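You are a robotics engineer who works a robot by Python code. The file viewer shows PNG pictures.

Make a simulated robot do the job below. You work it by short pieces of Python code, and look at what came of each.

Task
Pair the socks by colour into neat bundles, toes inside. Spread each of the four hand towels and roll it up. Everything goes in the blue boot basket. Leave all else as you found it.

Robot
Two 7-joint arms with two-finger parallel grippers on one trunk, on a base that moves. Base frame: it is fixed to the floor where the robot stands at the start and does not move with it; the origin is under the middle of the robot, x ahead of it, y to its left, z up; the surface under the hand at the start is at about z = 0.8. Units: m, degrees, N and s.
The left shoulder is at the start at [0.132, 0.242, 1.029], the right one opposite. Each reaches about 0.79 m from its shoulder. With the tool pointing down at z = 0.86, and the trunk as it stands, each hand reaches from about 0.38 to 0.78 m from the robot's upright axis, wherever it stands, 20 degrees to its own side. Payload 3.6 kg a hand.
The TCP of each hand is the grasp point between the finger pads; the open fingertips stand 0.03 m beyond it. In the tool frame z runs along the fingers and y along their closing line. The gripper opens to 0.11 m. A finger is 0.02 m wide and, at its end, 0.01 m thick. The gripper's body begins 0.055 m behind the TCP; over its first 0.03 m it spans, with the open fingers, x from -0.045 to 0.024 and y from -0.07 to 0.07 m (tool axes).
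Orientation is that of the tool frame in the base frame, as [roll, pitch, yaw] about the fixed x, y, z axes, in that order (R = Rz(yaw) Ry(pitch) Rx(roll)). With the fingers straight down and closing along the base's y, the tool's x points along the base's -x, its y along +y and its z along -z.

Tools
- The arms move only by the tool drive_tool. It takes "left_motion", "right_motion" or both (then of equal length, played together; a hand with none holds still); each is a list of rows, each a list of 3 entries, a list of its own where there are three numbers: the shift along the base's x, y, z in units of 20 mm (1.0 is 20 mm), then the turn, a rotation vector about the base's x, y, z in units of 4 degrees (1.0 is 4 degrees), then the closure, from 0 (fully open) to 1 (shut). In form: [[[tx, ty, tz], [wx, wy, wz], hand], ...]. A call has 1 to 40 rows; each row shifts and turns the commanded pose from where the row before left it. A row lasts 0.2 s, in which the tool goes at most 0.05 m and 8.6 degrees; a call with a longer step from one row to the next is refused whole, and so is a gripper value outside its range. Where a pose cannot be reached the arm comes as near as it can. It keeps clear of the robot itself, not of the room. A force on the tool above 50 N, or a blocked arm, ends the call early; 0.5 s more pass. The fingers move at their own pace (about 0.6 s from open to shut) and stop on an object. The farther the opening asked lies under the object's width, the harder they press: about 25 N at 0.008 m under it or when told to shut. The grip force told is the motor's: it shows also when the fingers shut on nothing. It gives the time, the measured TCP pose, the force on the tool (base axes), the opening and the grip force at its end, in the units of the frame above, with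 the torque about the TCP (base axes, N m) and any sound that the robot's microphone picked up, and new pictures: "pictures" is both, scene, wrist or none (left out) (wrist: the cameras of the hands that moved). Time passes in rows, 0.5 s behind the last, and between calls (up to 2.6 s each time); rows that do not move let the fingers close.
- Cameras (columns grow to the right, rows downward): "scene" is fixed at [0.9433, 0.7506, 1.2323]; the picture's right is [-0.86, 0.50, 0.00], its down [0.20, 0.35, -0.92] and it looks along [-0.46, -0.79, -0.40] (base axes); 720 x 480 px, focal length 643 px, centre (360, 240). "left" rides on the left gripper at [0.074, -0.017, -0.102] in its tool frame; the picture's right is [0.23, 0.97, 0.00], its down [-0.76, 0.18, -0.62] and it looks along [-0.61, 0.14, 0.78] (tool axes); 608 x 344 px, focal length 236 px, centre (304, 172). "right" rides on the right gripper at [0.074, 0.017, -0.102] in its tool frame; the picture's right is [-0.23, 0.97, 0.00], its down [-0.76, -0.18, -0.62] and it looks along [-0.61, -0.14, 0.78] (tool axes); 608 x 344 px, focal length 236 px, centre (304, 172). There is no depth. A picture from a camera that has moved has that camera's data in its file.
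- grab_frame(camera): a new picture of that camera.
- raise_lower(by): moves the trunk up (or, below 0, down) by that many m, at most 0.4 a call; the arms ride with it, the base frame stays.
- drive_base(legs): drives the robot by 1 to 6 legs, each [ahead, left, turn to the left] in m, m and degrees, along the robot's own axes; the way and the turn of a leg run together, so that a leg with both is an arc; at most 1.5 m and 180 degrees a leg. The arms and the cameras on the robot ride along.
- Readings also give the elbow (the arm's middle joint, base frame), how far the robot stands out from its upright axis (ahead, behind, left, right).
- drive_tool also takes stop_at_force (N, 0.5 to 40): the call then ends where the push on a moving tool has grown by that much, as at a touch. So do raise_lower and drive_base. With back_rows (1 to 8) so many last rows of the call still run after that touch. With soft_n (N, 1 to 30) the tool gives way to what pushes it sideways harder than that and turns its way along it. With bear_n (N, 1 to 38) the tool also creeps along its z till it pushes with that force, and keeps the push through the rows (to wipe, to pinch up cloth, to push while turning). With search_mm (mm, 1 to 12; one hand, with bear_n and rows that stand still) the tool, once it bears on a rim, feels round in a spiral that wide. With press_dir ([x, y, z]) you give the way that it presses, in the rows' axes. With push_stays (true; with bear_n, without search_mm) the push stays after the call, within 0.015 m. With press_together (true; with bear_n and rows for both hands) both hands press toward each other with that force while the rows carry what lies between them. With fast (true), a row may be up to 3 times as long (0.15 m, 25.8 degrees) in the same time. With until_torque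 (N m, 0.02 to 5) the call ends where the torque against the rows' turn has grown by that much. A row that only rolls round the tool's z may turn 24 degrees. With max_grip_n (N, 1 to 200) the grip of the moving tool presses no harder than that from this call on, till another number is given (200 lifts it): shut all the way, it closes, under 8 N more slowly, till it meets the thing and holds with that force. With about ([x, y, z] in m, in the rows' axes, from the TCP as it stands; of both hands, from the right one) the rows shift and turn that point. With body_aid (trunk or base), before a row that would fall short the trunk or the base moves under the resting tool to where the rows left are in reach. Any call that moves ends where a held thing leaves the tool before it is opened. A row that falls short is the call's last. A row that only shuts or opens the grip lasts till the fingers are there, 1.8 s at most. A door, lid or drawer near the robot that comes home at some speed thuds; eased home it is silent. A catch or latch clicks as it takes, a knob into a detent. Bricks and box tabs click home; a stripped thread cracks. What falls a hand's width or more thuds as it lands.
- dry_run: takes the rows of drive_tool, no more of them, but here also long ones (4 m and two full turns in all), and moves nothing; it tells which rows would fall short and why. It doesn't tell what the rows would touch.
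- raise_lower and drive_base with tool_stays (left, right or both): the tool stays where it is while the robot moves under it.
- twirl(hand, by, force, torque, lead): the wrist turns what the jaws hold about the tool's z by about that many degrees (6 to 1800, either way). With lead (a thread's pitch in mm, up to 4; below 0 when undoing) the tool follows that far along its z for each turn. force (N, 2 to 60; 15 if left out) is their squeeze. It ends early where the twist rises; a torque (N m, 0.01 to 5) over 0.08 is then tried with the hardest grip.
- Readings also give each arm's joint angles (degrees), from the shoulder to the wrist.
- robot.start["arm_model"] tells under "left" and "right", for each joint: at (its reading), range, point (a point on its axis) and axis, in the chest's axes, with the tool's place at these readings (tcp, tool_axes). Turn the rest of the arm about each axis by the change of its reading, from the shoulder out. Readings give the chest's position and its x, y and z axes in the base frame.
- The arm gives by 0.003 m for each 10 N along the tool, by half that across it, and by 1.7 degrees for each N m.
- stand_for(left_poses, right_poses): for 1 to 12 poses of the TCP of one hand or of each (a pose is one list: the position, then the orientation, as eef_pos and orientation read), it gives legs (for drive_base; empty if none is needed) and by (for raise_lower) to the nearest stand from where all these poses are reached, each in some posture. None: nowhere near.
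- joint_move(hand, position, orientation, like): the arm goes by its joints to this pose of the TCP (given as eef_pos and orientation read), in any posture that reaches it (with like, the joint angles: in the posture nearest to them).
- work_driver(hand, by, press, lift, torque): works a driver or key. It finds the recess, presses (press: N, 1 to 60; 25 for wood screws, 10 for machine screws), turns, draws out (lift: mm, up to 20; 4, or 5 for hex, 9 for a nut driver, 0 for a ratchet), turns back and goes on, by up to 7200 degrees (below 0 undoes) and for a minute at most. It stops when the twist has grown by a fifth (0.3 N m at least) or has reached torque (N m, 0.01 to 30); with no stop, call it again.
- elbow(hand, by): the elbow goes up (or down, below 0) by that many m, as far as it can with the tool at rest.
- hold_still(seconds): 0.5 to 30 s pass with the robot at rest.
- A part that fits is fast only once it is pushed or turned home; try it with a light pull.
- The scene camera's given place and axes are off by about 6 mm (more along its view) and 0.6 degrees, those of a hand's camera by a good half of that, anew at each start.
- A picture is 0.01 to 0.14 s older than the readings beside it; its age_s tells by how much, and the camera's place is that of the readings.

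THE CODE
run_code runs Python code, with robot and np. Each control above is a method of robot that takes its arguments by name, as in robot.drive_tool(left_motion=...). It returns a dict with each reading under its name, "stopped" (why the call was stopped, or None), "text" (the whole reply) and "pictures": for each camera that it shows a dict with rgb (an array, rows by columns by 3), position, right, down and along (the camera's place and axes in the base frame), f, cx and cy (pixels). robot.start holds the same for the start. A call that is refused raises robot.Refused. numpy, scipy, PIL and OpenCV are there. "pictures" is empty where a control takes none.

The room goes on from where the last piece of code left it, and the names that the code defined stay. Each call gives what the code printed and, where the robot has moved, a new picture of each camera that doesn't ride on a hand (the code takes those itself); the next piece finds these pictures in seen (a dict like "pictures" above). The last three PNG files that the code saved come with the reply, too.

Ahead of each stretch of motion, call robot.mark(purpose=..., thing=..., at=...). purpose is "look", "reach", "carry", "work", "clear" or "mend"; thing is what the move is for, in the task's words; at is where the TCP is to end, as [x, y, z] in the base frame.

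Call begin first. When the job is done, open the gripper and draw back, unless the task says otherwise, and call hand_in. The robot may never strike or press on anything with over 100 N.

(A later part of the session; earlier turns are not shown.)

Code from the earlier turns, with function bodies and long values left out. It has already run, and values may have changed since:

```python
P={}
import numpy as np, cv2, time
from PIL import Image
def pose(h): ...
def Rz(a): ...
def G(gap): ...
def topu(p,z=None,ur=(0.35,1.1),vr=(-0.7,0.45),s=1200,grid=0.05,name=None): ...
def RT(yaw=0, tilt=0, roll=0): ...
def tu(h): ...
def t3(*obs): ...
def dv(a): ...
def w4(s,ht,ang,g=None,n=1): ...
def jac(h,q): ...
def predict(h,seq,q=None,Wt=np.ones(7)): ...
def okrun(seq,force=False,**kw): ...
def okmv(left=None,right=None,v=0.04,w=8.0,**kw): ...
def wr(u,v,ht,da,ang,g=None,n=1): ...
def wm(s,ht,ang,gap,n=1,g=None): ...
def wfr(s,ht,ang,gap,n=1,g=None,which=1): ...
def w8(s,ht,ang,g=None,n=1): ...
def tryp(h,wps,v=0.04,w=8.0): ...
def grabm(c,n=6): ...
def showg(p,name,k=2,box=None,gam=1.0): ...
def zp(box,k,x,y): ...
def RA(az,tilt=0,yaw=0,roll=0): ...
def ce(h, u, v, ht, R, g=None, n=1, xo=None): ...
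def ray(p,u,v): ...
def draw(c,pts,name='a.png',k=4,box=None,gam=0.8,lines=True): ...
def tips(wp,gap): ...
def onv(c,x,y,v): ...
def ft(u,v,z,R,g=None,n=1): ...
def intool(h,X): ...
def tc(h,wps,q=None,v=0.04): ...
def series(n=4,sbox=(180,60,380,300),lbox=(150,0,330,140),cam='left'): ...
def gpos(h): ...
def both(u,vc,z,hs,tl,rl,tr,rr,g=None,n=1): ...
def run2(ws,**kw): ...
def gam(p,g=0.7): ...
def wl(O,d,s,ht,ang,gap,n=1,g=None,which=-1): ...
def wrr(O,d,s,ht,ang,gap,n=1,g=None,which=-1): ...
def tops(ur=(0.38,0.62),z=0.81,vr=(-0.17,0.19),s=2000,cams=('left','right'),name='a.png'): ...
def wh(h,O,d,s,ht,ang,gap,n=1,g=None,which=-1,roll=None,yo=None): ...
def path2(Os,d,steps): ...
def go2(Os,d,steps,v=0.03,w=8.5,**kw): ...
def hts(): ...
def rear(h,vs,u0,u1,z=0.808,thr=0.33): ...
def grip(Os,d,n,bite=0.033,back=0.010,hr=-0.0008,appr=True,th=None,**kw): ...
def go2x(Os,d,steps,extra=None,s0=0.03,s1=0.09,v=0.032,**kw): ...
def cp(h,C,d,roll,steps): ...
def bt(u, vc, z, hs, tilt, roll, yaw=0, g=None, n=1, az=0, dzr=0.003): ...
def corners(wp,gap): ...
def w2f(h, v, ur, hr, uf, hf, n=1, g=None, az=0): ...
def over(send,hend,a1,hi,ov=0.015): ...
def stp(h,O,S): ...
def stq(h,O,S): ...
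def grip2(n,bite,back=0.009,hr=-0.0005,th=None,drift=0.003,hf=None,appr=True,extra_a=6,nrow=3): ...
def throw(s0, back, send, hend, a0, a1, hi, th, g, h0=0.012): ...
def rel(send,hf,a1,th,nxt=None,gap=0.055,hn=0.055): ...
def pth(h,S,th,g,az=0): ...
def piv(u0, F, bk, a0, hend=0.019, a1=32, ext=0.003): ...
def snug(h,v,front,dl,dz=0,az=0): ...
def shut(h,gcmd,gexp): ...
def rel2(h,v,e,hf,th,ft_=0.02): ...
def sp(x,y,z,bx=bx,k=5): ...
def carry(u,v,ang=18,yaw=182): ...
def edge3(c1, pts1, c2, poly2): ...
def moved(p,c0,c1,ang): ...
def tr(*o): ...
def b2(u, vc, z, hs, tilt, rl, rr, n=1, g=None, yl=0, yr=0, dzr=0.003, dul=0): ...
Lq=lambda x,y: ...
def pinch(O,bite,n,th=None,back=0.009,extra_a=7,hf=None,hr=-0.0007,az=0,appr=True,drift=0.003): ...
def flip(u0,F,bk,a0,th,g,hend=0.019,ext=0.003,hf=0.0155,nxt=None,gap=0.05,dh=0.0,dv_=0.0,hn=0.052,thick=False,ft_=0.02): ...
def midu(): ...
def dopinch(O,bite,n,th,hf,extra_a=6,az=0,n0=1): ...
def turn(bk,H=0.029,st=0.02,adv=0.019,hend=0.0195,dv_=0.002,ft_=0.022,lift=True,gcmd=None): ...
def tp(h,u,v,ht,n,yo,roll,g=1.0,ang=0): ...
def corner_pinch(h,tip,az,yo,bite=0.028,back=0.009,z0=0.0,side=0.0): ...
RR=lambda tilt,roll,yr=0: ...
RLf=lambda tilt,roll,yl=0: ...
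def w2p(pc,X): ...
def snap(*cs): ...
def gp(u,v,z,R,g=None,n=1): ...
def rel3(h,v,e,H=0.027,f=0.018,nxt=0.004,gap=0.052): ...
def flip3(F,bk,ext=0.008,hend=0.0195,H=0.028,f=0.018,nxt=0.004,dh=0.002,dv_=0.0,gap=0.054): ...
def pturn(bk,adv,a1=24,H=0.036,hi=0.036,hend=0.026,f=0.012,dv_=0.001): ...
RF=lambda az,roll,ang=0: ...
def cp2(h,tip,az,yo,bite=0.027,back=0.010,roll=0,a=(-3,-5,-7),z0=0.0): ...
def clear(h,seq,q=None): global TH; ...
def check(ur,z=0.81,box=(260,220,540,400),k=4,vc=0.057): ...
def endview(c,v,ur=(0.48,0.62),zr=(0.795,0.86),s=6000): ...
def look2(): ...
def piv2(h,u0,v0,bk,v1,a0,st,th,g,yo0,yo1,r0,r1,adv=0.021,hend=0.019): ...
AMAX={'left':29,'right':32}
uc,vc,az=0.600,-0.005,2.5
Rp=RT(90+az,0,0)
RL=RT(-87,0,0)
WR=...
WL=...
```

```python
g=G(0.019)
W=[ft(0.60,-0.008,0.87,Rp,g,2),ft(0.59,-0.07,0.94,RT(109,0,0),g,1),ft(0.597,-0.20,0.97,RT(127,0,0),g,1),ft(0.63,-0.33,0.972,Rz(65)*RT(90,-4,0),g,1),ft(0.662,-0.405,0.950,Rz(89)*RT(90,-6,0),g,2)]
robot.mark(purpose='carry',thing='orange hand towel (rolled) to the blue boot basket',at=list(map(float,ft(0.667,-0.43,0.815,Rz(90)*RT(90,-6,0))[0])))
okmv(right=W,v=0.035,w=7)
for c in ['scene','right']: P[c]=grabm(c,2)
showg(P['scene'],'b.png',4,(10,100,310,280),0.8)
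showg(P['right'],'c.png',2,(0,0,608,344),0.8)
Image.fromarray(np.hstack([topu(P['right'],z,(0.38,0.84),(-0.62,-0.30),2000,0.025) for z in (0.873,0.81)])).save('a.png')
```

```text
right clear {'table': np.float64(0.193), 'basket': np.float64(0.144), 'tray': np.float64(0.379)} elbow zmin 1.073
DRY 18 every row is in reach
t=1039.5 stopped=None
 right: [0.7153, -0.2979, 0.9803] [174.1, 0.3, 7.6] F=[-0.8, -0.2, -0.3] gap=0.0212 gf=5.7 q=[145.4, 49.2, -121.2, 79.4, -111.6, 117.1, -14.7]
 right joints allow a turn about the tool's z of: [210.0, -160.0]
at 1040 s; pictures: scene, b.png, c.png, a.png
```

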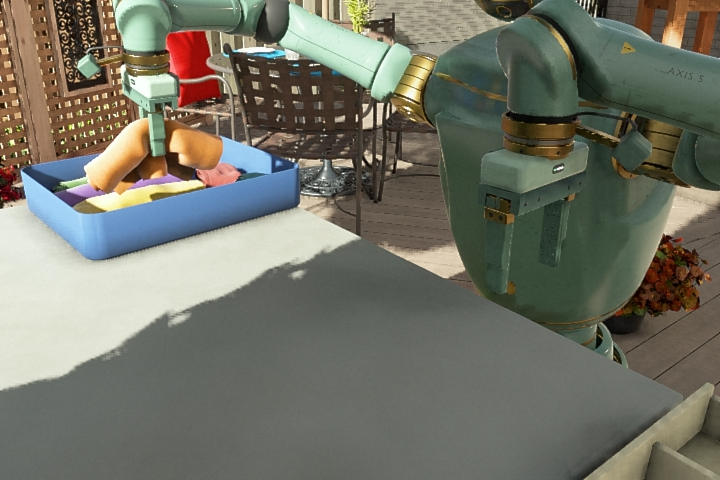

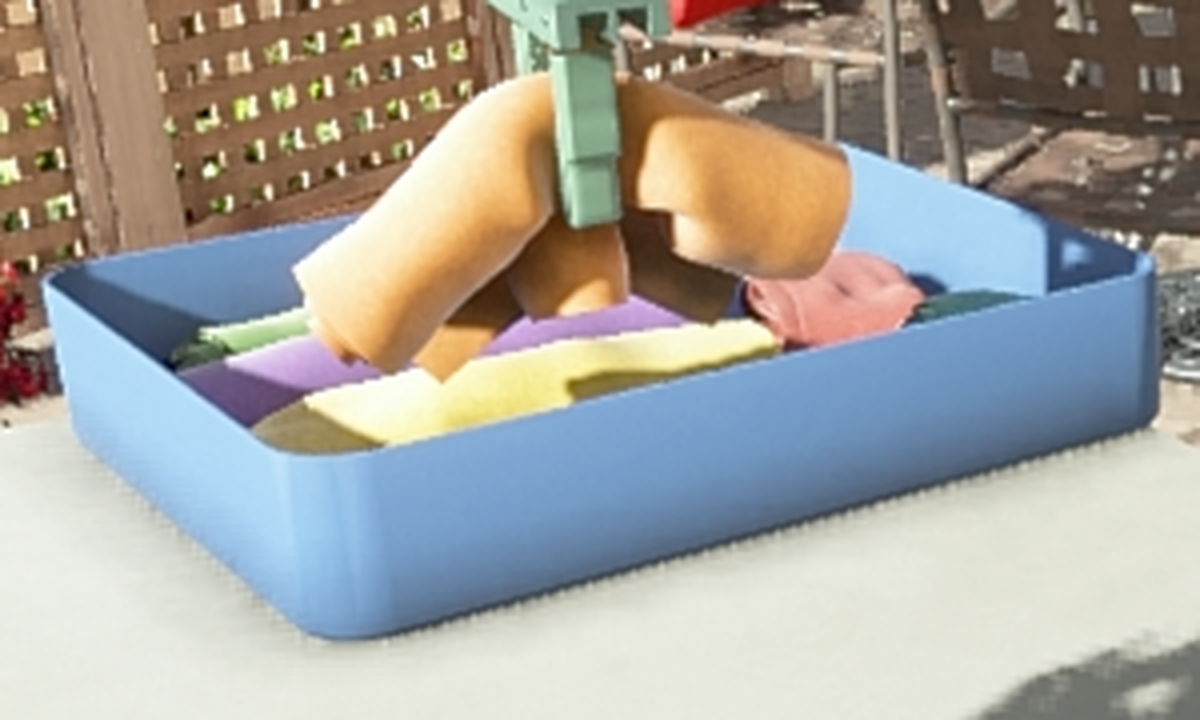

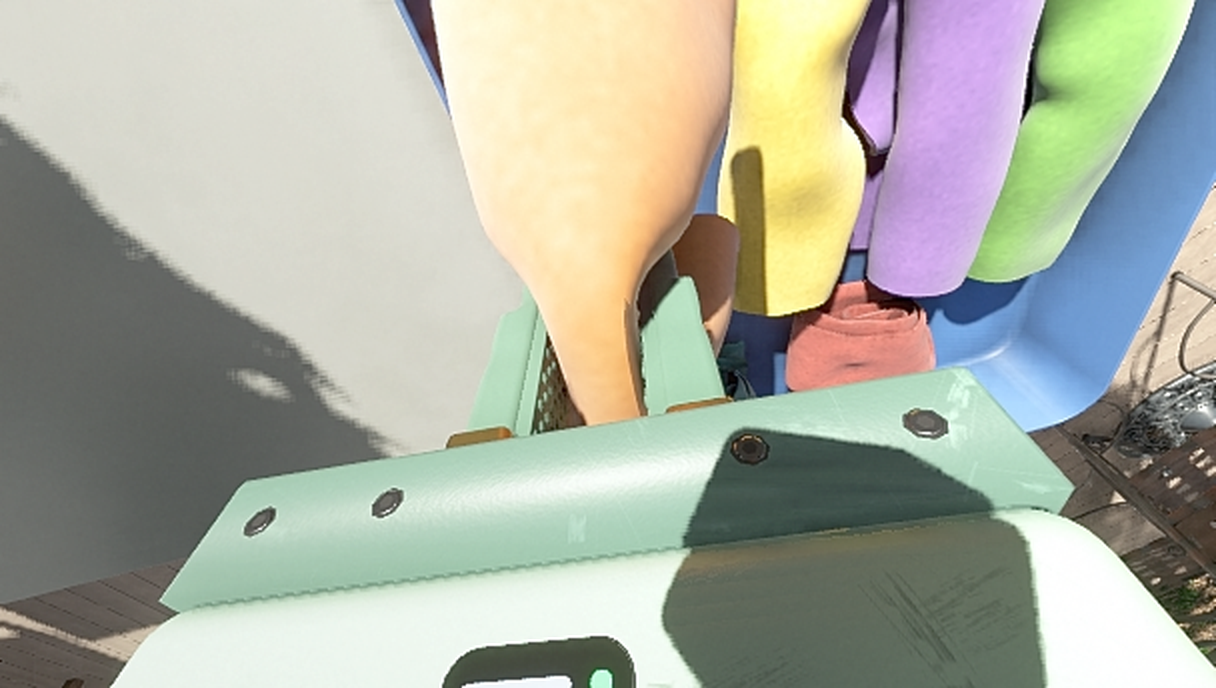

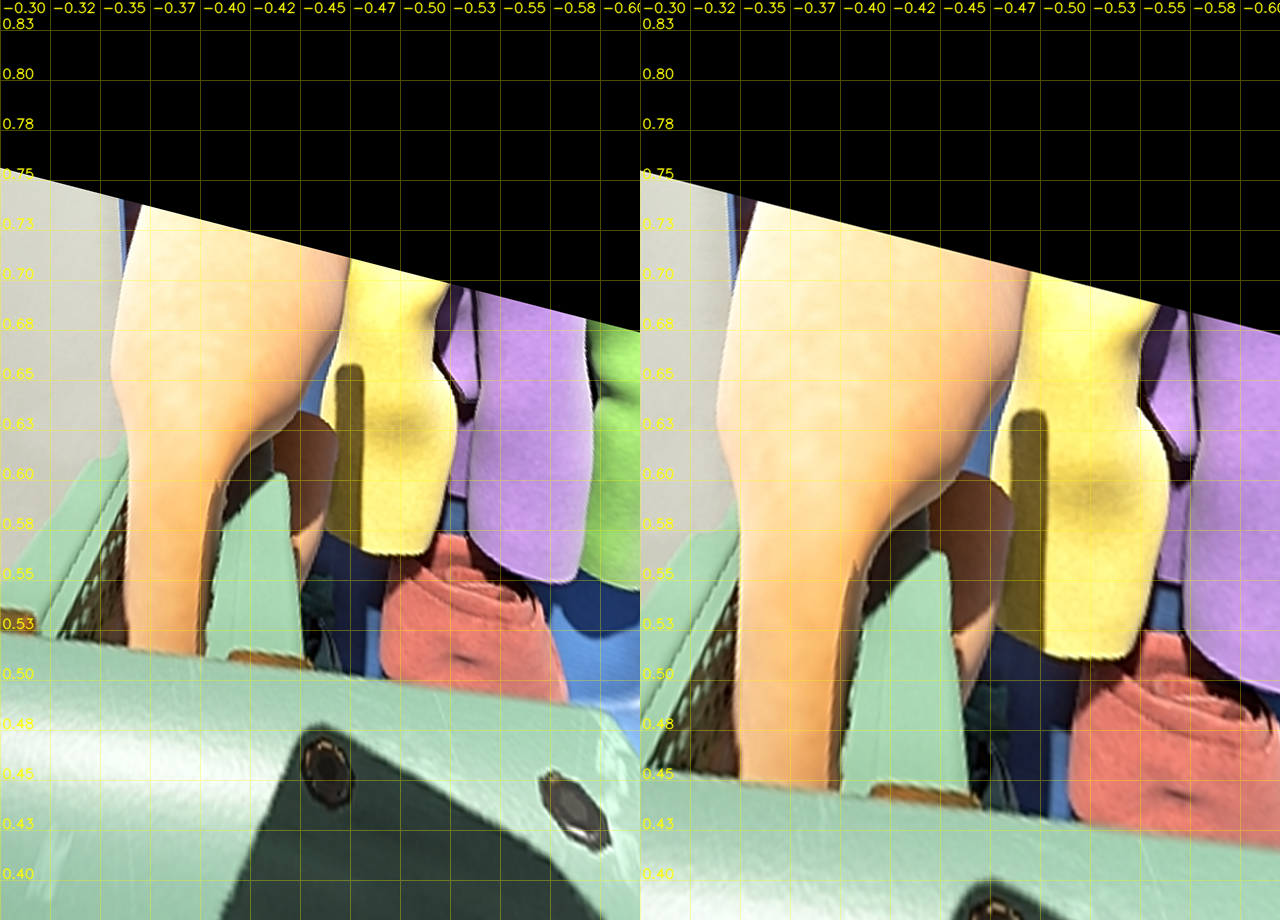

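```python
Rb=Rz(90)*RT(90,-6,0)
W=[ft(0.661,-0.403,0.915,Rb,g,1),ft(0.661,-0.403,0.882,Rb,g,2),ft(0.661,-0.414,0.858,Rb,g,2),ft(0.661,-0.425,0.836,Rb,g,2),ft(0.661,-0.430,0.816,Rb,g,2)]
okmv(right=W,v=0.03,w=7)
for c in ['scene','right']: P[c]=grabm(c,2)
showg(P['scene'],'b.png',4,(10,100,310,280),0.8)
showg(P['right'],'c.png',2,(0,0,608,344),0.8)
```

```text
right clear {'table': np.float64(0.175), 'basket': np.float64(0.1), 'tray': np.float64(0.634)} elbow zmin 1.081
DRY 10 every row is in reach
t=1042.7 stopped=None
 right: [0.7163, -0.3231, 0.8465] [174.0, -0.4, 8.7] F=[-0.9, 0.0, 2.7] gap=0.0214 gf=6.0 q=[129.3, 56.5, -118.6, 85.6, -113.7, 98.8, -4.6]
 right joints allow a turn about the tool's z of: [180.0, -170.0]
at 1043 s; pictures: scene, b.png, c.png
```

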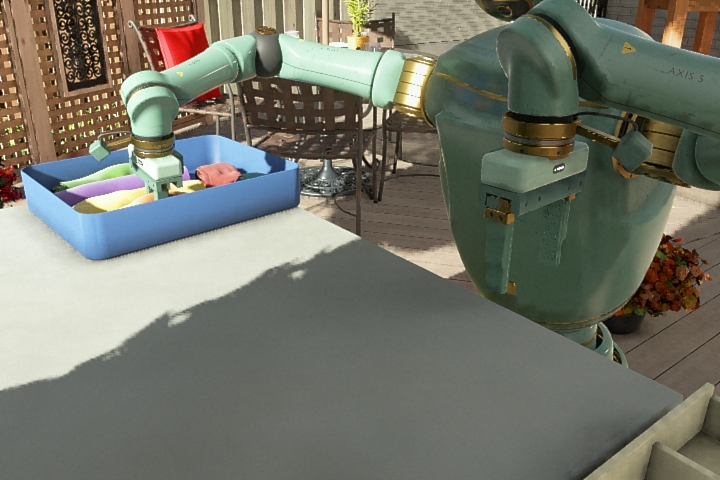

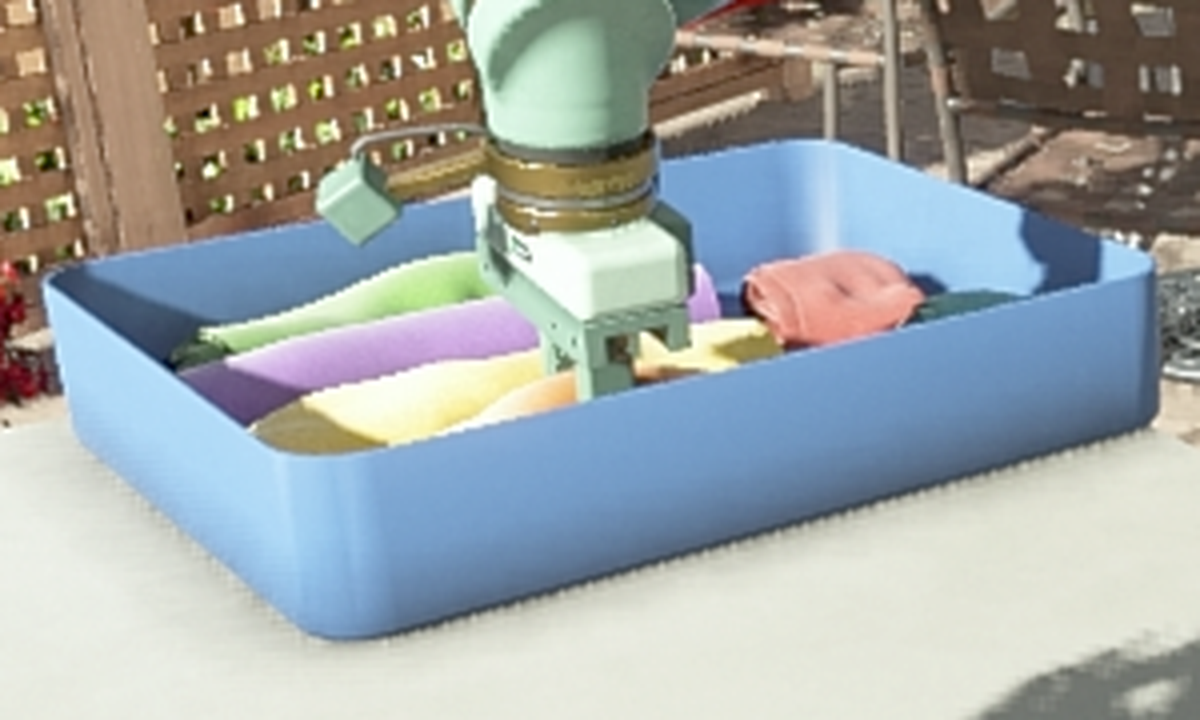

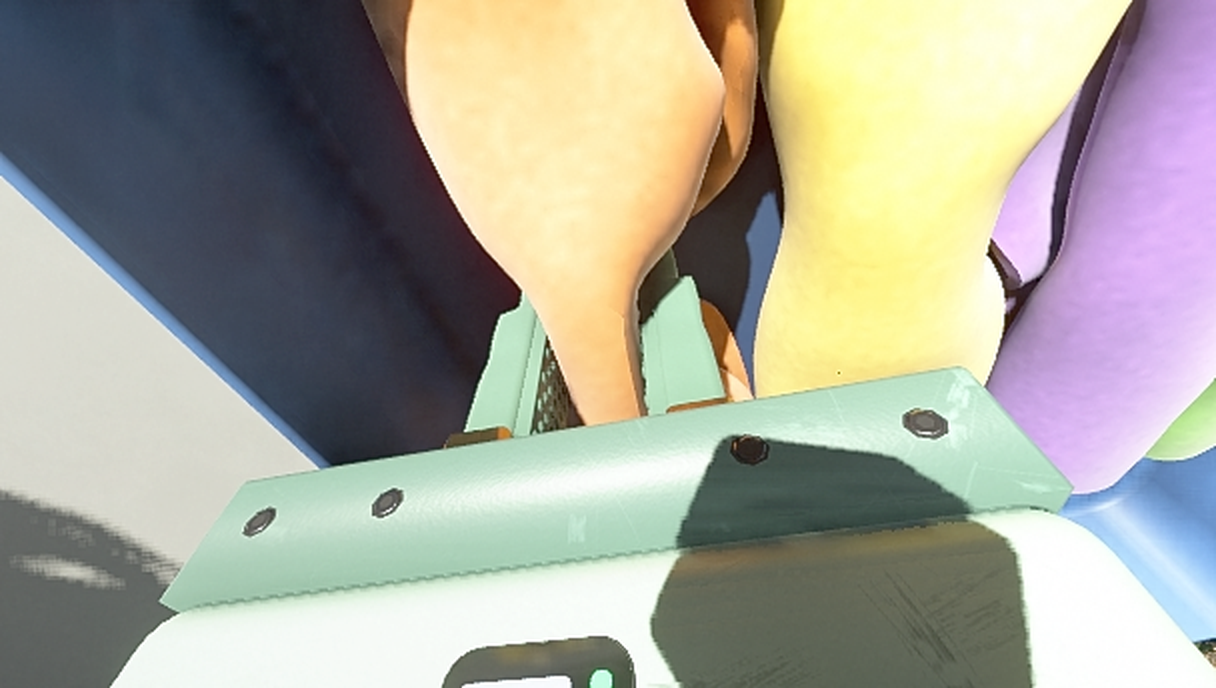

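```python
W=[ft(0.661,-0.427,0.817,Rb,G(0.056),3),ft(0.661,-0.422,0.865,Rb,G(0.058),2),ft(0.655,-0.42,0.93,Rb,G(0.058),1),ft(0.63,-0.44,0.99,Rz(90)*RT(90,-4,0),G(0.058),2)]
robot.mark(purpose='clear',thing='orange hand towel (rolled)',at=list(map(float,W[-1][0])))
okmv(right=W,v=0.035,w=7)
for c in ['scene','right']: P[c]=grabm(c,3)
showg(P['scene'],'b.png',4,(10,100,310,280),0.9)
showg(P['right'],'c.png',2,(0,0,608,344),1.0)
Image.fromarray(topu(P['right'],0.835,(0.34,0.84),(-0.76,-0.30),2000,0.025)).save('a.png')
```

```text
right clear {'table': np.float64(0.176), 'basket': np.float64(0.101), 'tray': np.float64(0.634)} elbow zmin 1.08
DRY 9 every row is in reach
t=1045.1 stopped=None
 right: [0.6886, -0.3387, 1.0189] [176.2, -0.1, 8.6] F=[-0.3, -0.3, 0.2] gap=0.0586 gf=0.1 q=[152.0, 55.7, -120.7, 80.9, -116.8, 126.5, -25.2]
 right joints allow a turn about the tool's z of: [220.0, -150.0]
at 1045 s; pictures: scene, b.png, c.png, a.png
```

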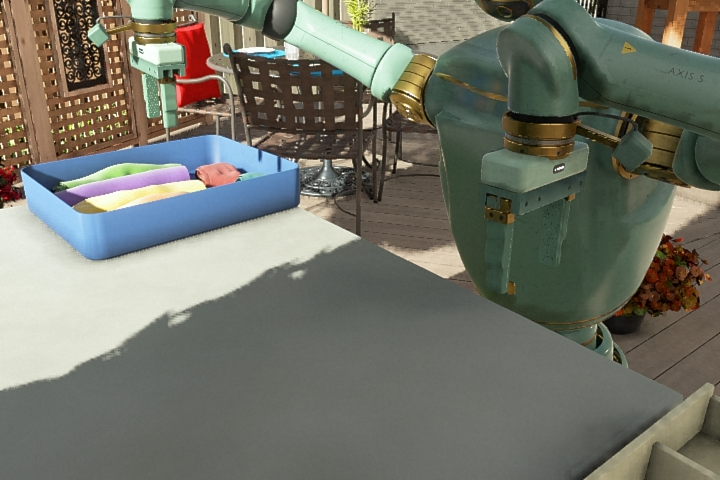

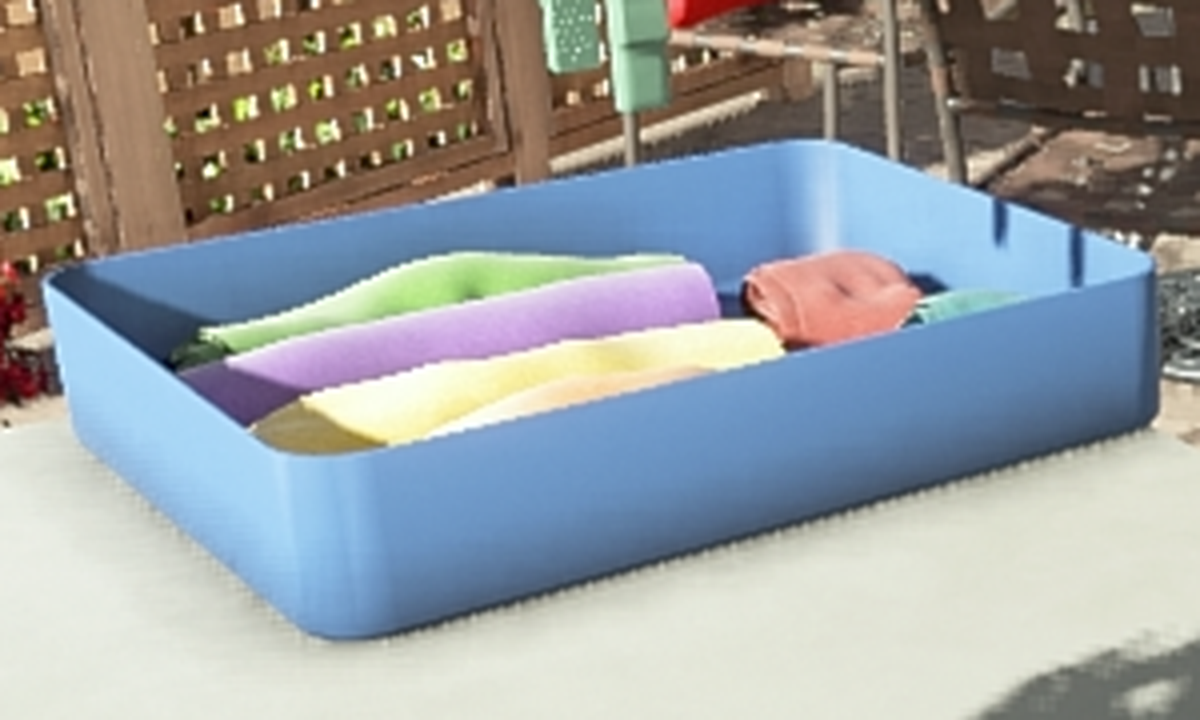

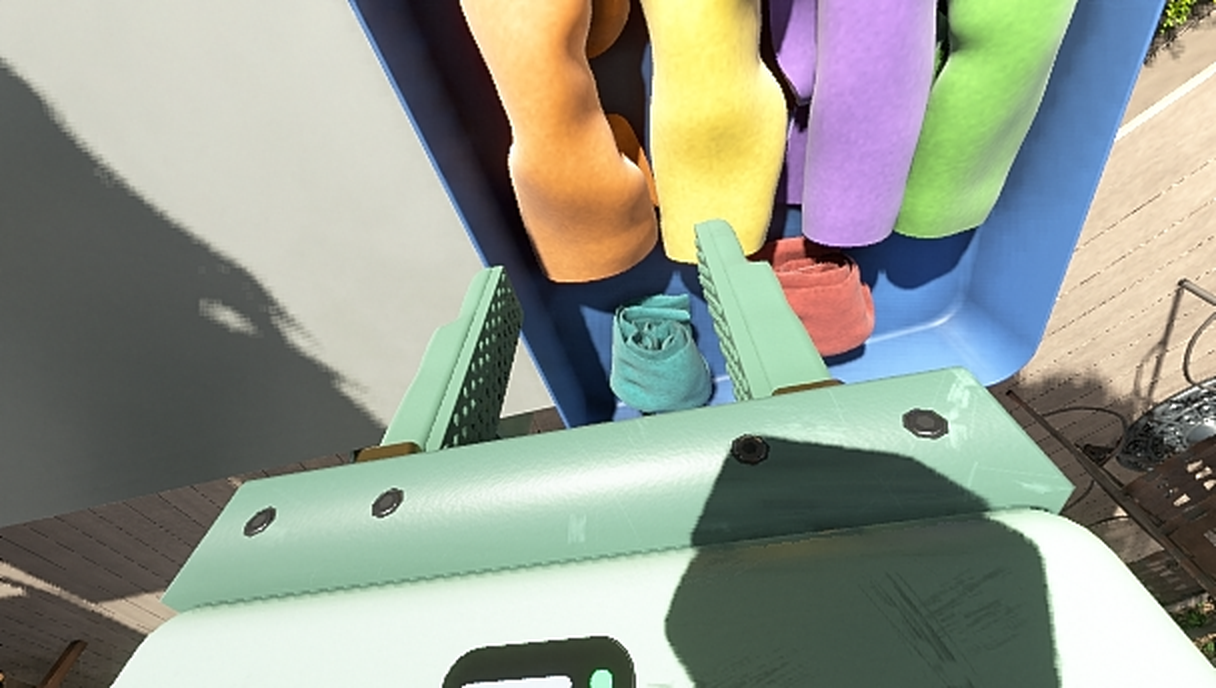

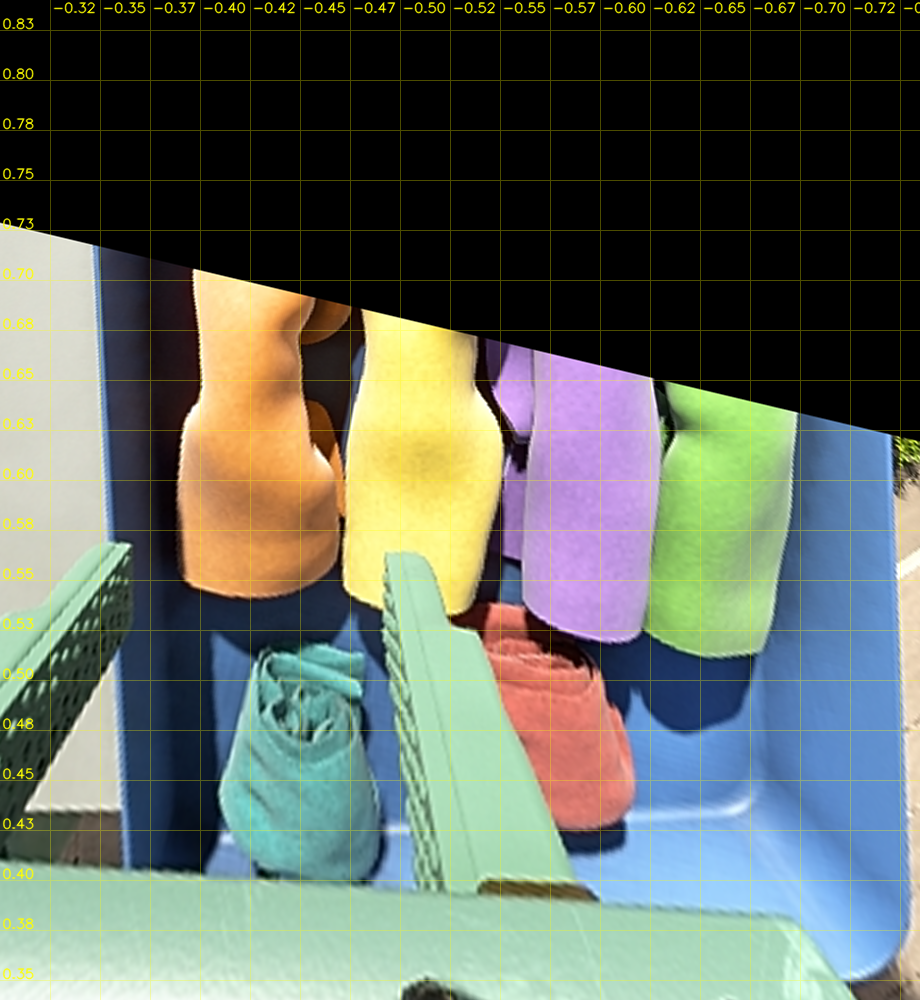

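```python
print(robot.start.keys() if hasattr(robot.start,'keys') else '')
S0=robot.start['pictures']['scene']
a=S0['rgb']; b=P['scene']['rgb']
Image.fromarray(np.vstack([cv2.resize(a,None,fx=1.5,fy=1.5,interpolation=cv2.INTER_CUBIC),cv2.resize(b,None,fx=1.5,fy=1.5,interpolation=cv2.INTER_CUBIC)])).save('b.png')
Image.fromarray(np.hstack([topu(p,0.873,(0.30,0.92),(-0.80,-0.28),1400,0.025) for p in (S0,P['scene'])])).save('a.png')
```

```text
dict_keys(['stopped', 'text', 'clock', 'left_eef_pos', 'left_orientation', 'left_wrist_force', 'left_torque', 'left_finger_gap', 'left_grip_force', 'left_joint angles', 'left_elbow', 'right_eef_pos', 'right_orientation', 'right_wrist_force', 'right_torque', 'right_finger_gap', 'right_grip_force', 'right_joint angles', 'right_elbow', 'trunk travel left (down, up)', 'robot x, y, heading', 'stands out', 'chest position', 'chest axes', 'pictures', 'arm_model'])
Traceback (most recent call last):
  File "code414", line 6, in <module>
    Image.fromarray(np.hstack([topu(p,0.873,(0.30,0.92),(-0.80,-0.28),1400,0.025) for p in (S0,P['scene'])])).save('a.png')
                               ~~~~^^^^^^^^^^^^^^^^^^^^^^^^^^^^^^^^^^^^^^^^^^^^^^
  File "code6", line 40, in topu
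    p=corr(p); q=dict(p)
  File "code6", line 13, in corr
    raw=p.get('raw',p); c=CAL[p['cam']] if c is None else c
                              ~^^^^^^^
KeyError: 'cam'
at 1045 s; pictures: b.png
```

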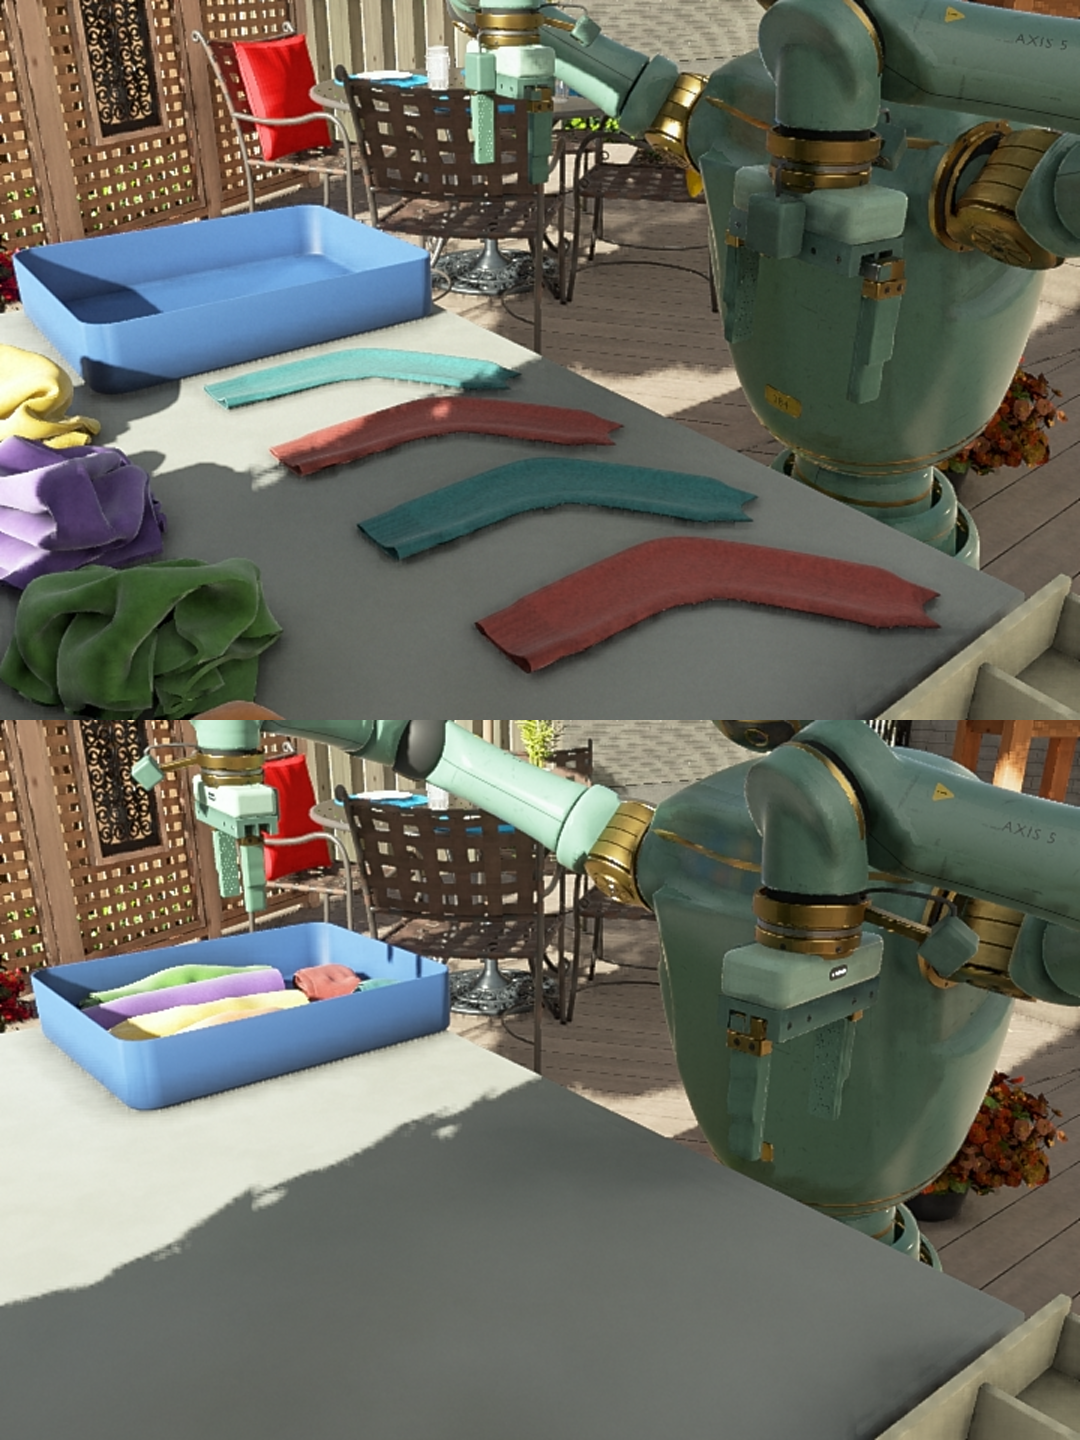

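```python
S0=dict(P['scene']); S0['rgb']=robot.start['pictures']['scene']['rgb']
if 'raw' in S0: S0['raw']=dict(S0['raw']); S0['raw']['rgb']=S0['rgb']
Image.fromarray(np.hstack([topu(p,0.873,(0.30,0.92),(-0.80,-0.28),1400,0.025) for p in (S0,P['scene'])])).save('a.png')
```

```text
at 1045 s; pictures: a.png
```

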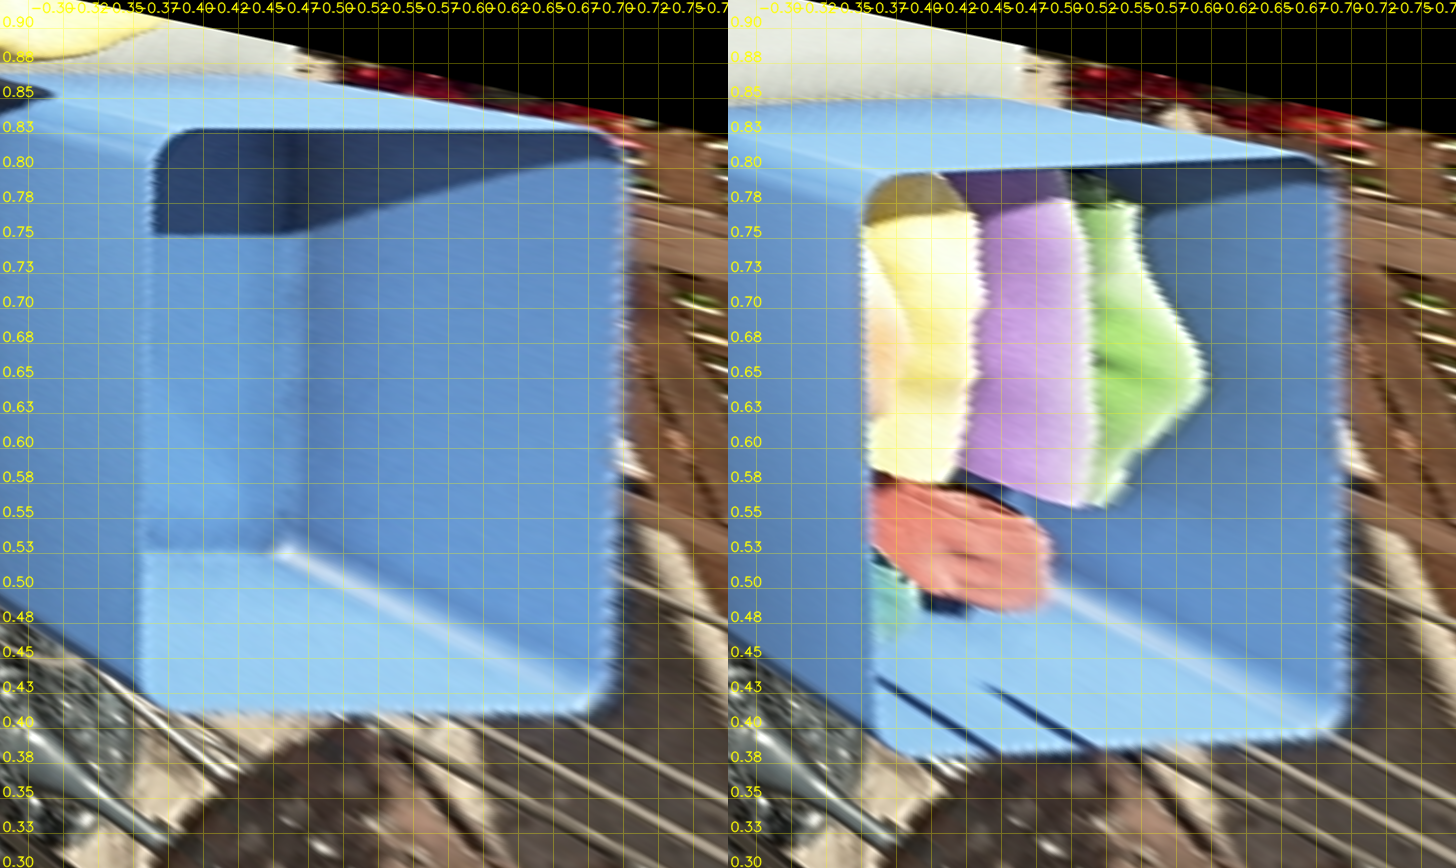

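```python
Rq=RT(180,25,0)
W=[ft(0.70,-0.455,0.985,RT(180,13,0),G(0.058),1),ft(0.765,-0.462,0.945,Rq,G(0.058),2)]
robot.mark(purpose='mend',thing='blue boot basket (push it back to where it stood)',at=list(map(float,ft(0.817,-0.462,0.859,Rq)[0])))
okmv(right=W,v=0.035,w=7)
for c in ['scene','right']: P[c]=grabm(c,3)
showg(P['right'],'c.png',2.4,(0,0,608,344),1.0)
Image.fromarray(np.hstack([topu(P['right'],z,(0.48,0.88),(-0.76,-0.32),1800,0.025) for z in (0.835,0.873)])).save('a.png')
```

```text
right clear {'table': np.float64(0.22), 'basket': np.float64(0.142), 'tray': np.float64(0.633)} elbow zmin 1.095
DRY 5 every row is in reach
t=1046.5 stopped=None
 right: [0.8126, -0.3452, 0.9727] [179.7, -24.8, 8.7] F=[-0.2, -0.7, 0.4] gap=0.0586 gf=0.1 q=[131.7, 55.6, -104.3, 69.4, -111.7, 89.2, -13.5]
 right joints allow a turn about the tool's z of: [190.0, -160.0]
at 1046 s; pictures: scene, c.png, a.png
```

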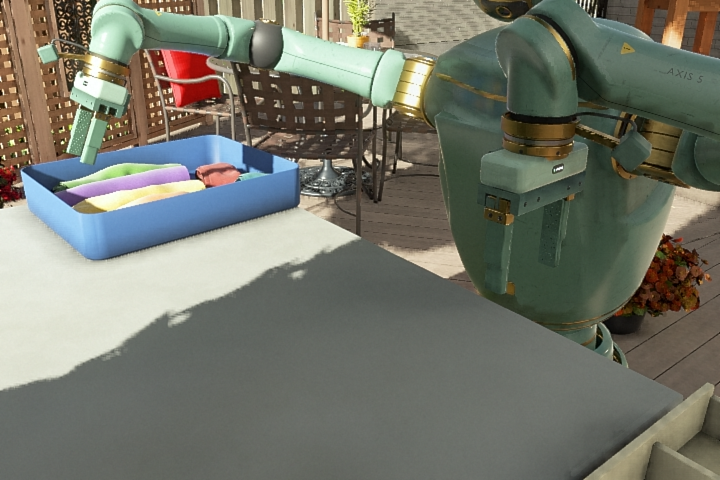

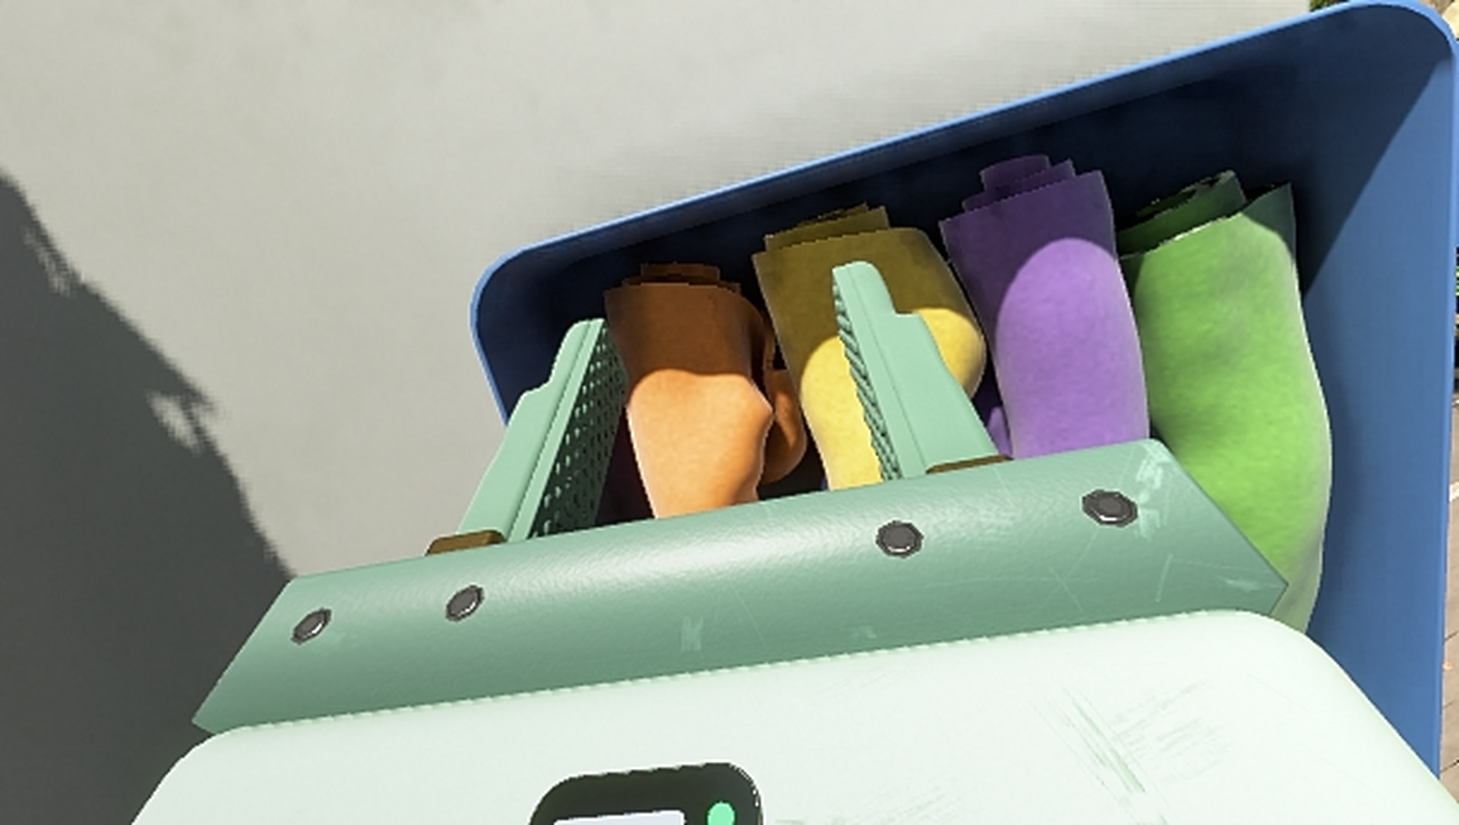

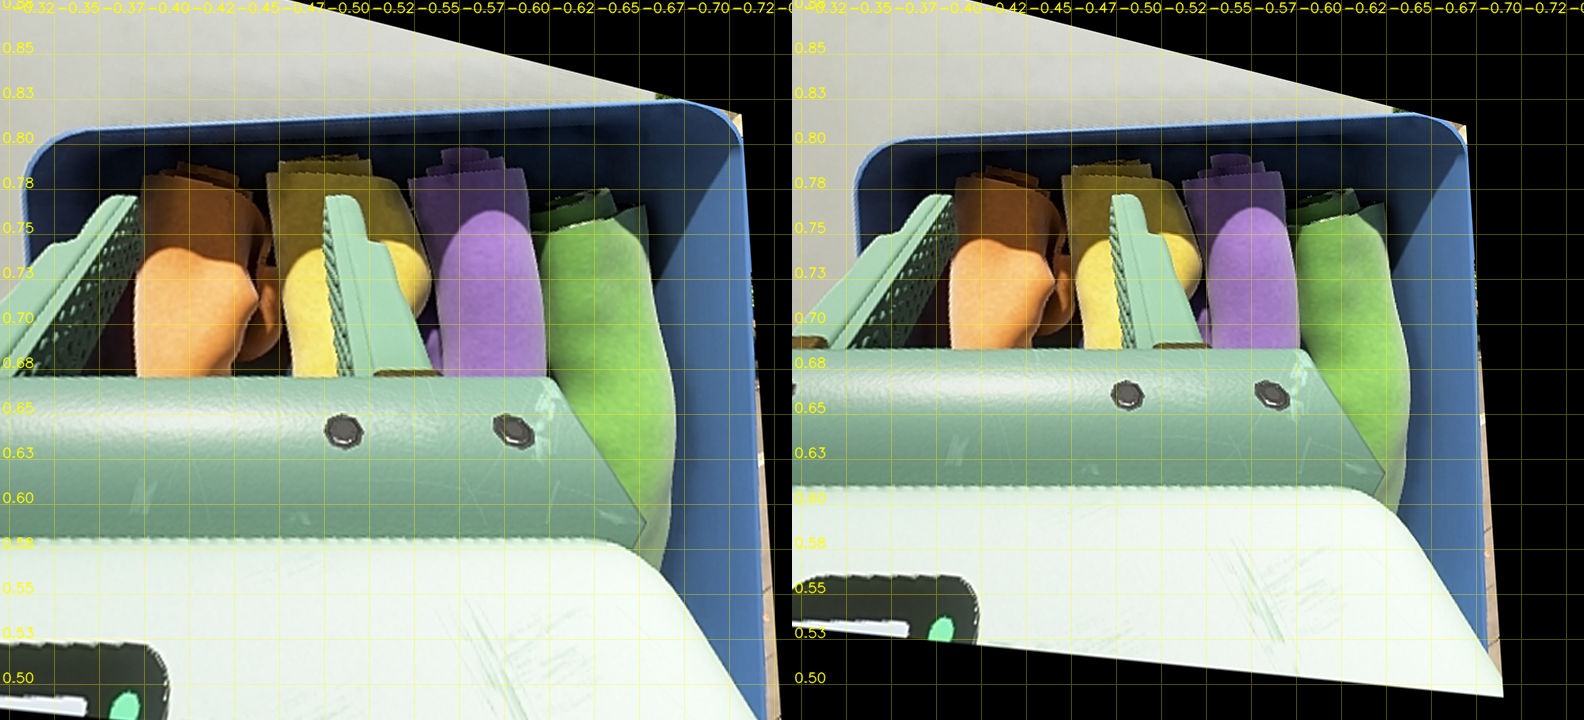

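```python
g=G(0.058)
W=[ft(0.777,-0.462,0.885,Rq,g,2),ft(0.783,-0.462,0.862,Rq,g,2),ft(0.795,-0.462,0.861,Rq,g,2),ft(0.820,-0.463,0.861,Rq,g,5)]
okmv(right=W,v=0.03,w=7)
for c in ['scene','right']: P[c]=grabm(c,3)
Image.fromarray(np.hstack([topu(p,0.873,(0.30,0.92),(-0.80,-0.28),1400,0.025) for p in (S0,P['scene'])])).save('a.png')
showg(P['right'],'c.png',2,(0,0,608,344),0.8)
```

```text
right clear {'table': np.float64(0.189), 'basket': np.float64(0.112), 'tray': np.float64(0.633)} elbow zmin 1.056
DRY 12 every row is in reach
t=1049.2 stopped=None
 right: [0.8674, -0.3367, 0.8879] [179.9, -24.8, 8.7] F=[-1.8, -0.9, 0.7] gap=0.0586 gf=0.1 q=[117.6, 46.0, -100.8, 52.0, -106.7, 77.5, -16.4]
 right joints allow a turn about the tool's z of: [190.0, -150.0]
at 1050 s; pictures: scene, a.png, c.png
```

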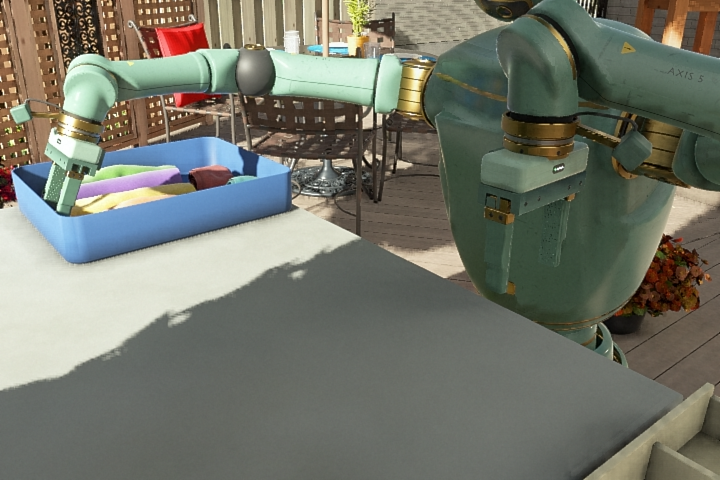

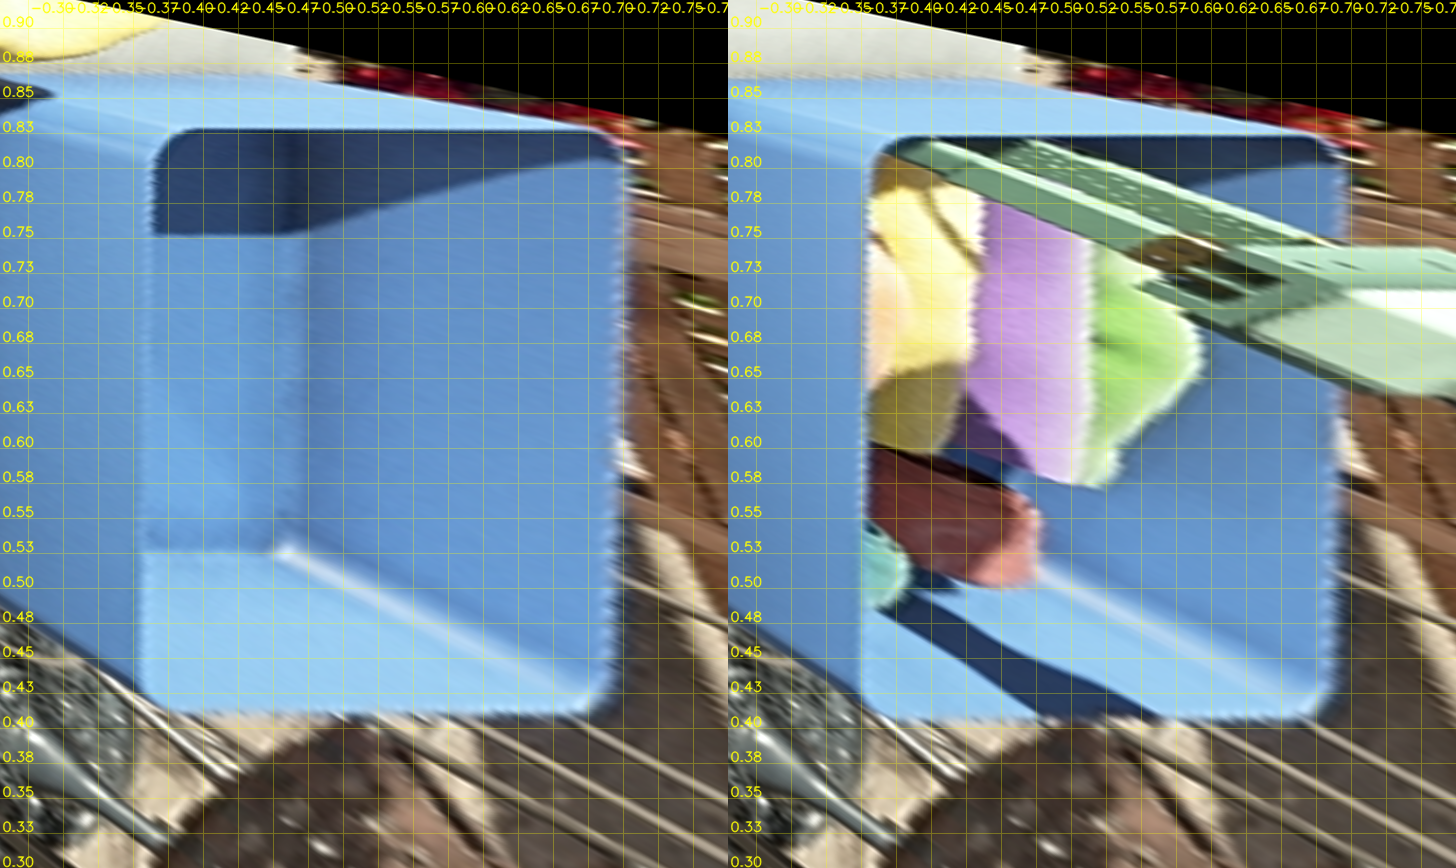

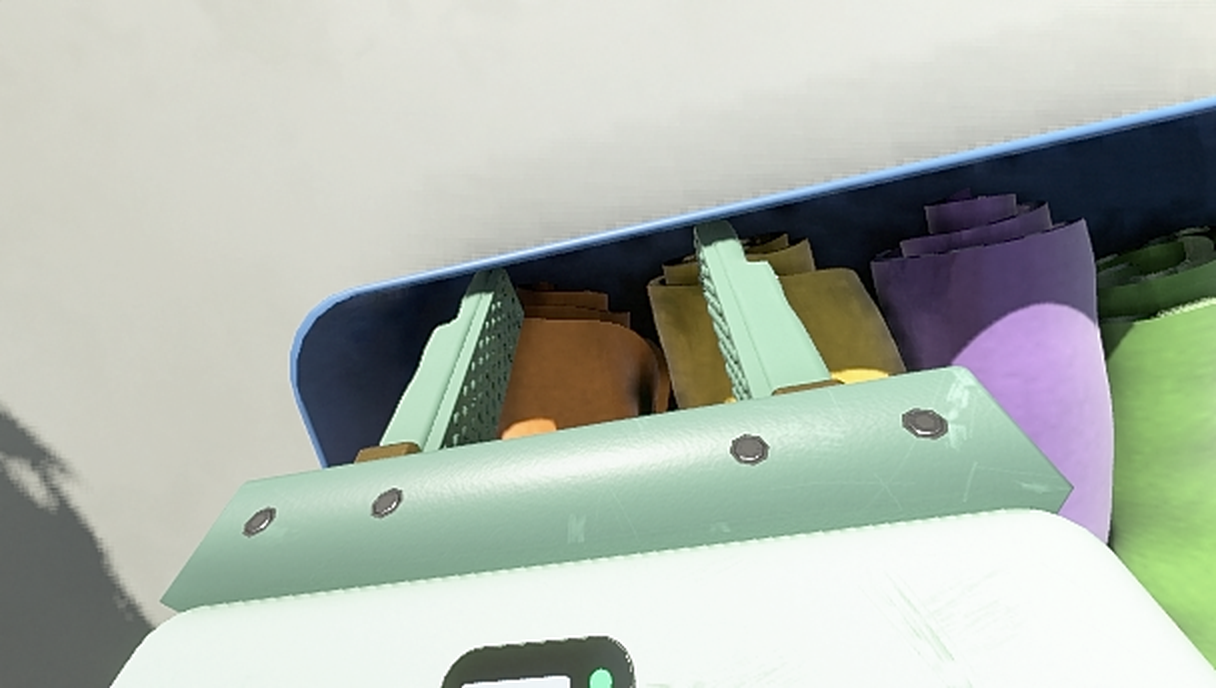

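```python
W=[ft(0.806,-0.463,0.885,Rq,G(0.06),2),ft(0.765,-0.46,0.95,Rq,G(0.08),1),ft(0.68,-0.43,1.02,RT(180,25,0),0.0,1),ft(0.63,-0.40,1.04,RT(178,25,0),0.0,2)]
robot.mark(purpose='clear',thing='blue boot basket',at=list(map(float,W[-1][0])))
okmv(right=W,v=0.04,w=7)
for c in ['scene','right','left']: P[c]=grabm(c,3)
showg(P['right'],'c.png',2.4,(0,0,608,344),0.9)
showg(P['scene'],'b.png',4,(0,110,300,280),0.9)
showg(P['left'],'a.png',2,(0,0,608,344),0.8)
```

```text
right clear {'table': np.float64(0.193), 'basket': np.float64(0.116), 'tray': np.float64(0.633)} elbow zmin 1.061
DRY 9 every row is in reach
t=1051.8 stopped=None
 right: [0.6704, -0.3034, 1.0668] [-179.2, -25.5, 6.3] F=[-0.5, -0.7, 0.9] gap=0.1096 gf=0.1 q=[151.0, 68.5, -102.7, 102.7, -119.8, 111.9, -1.2]
 right joints allow a turn about the tool's z of: [180.0, -170.0]
at 1052 s; pictures: scene, c.png, b.png, a.png
```

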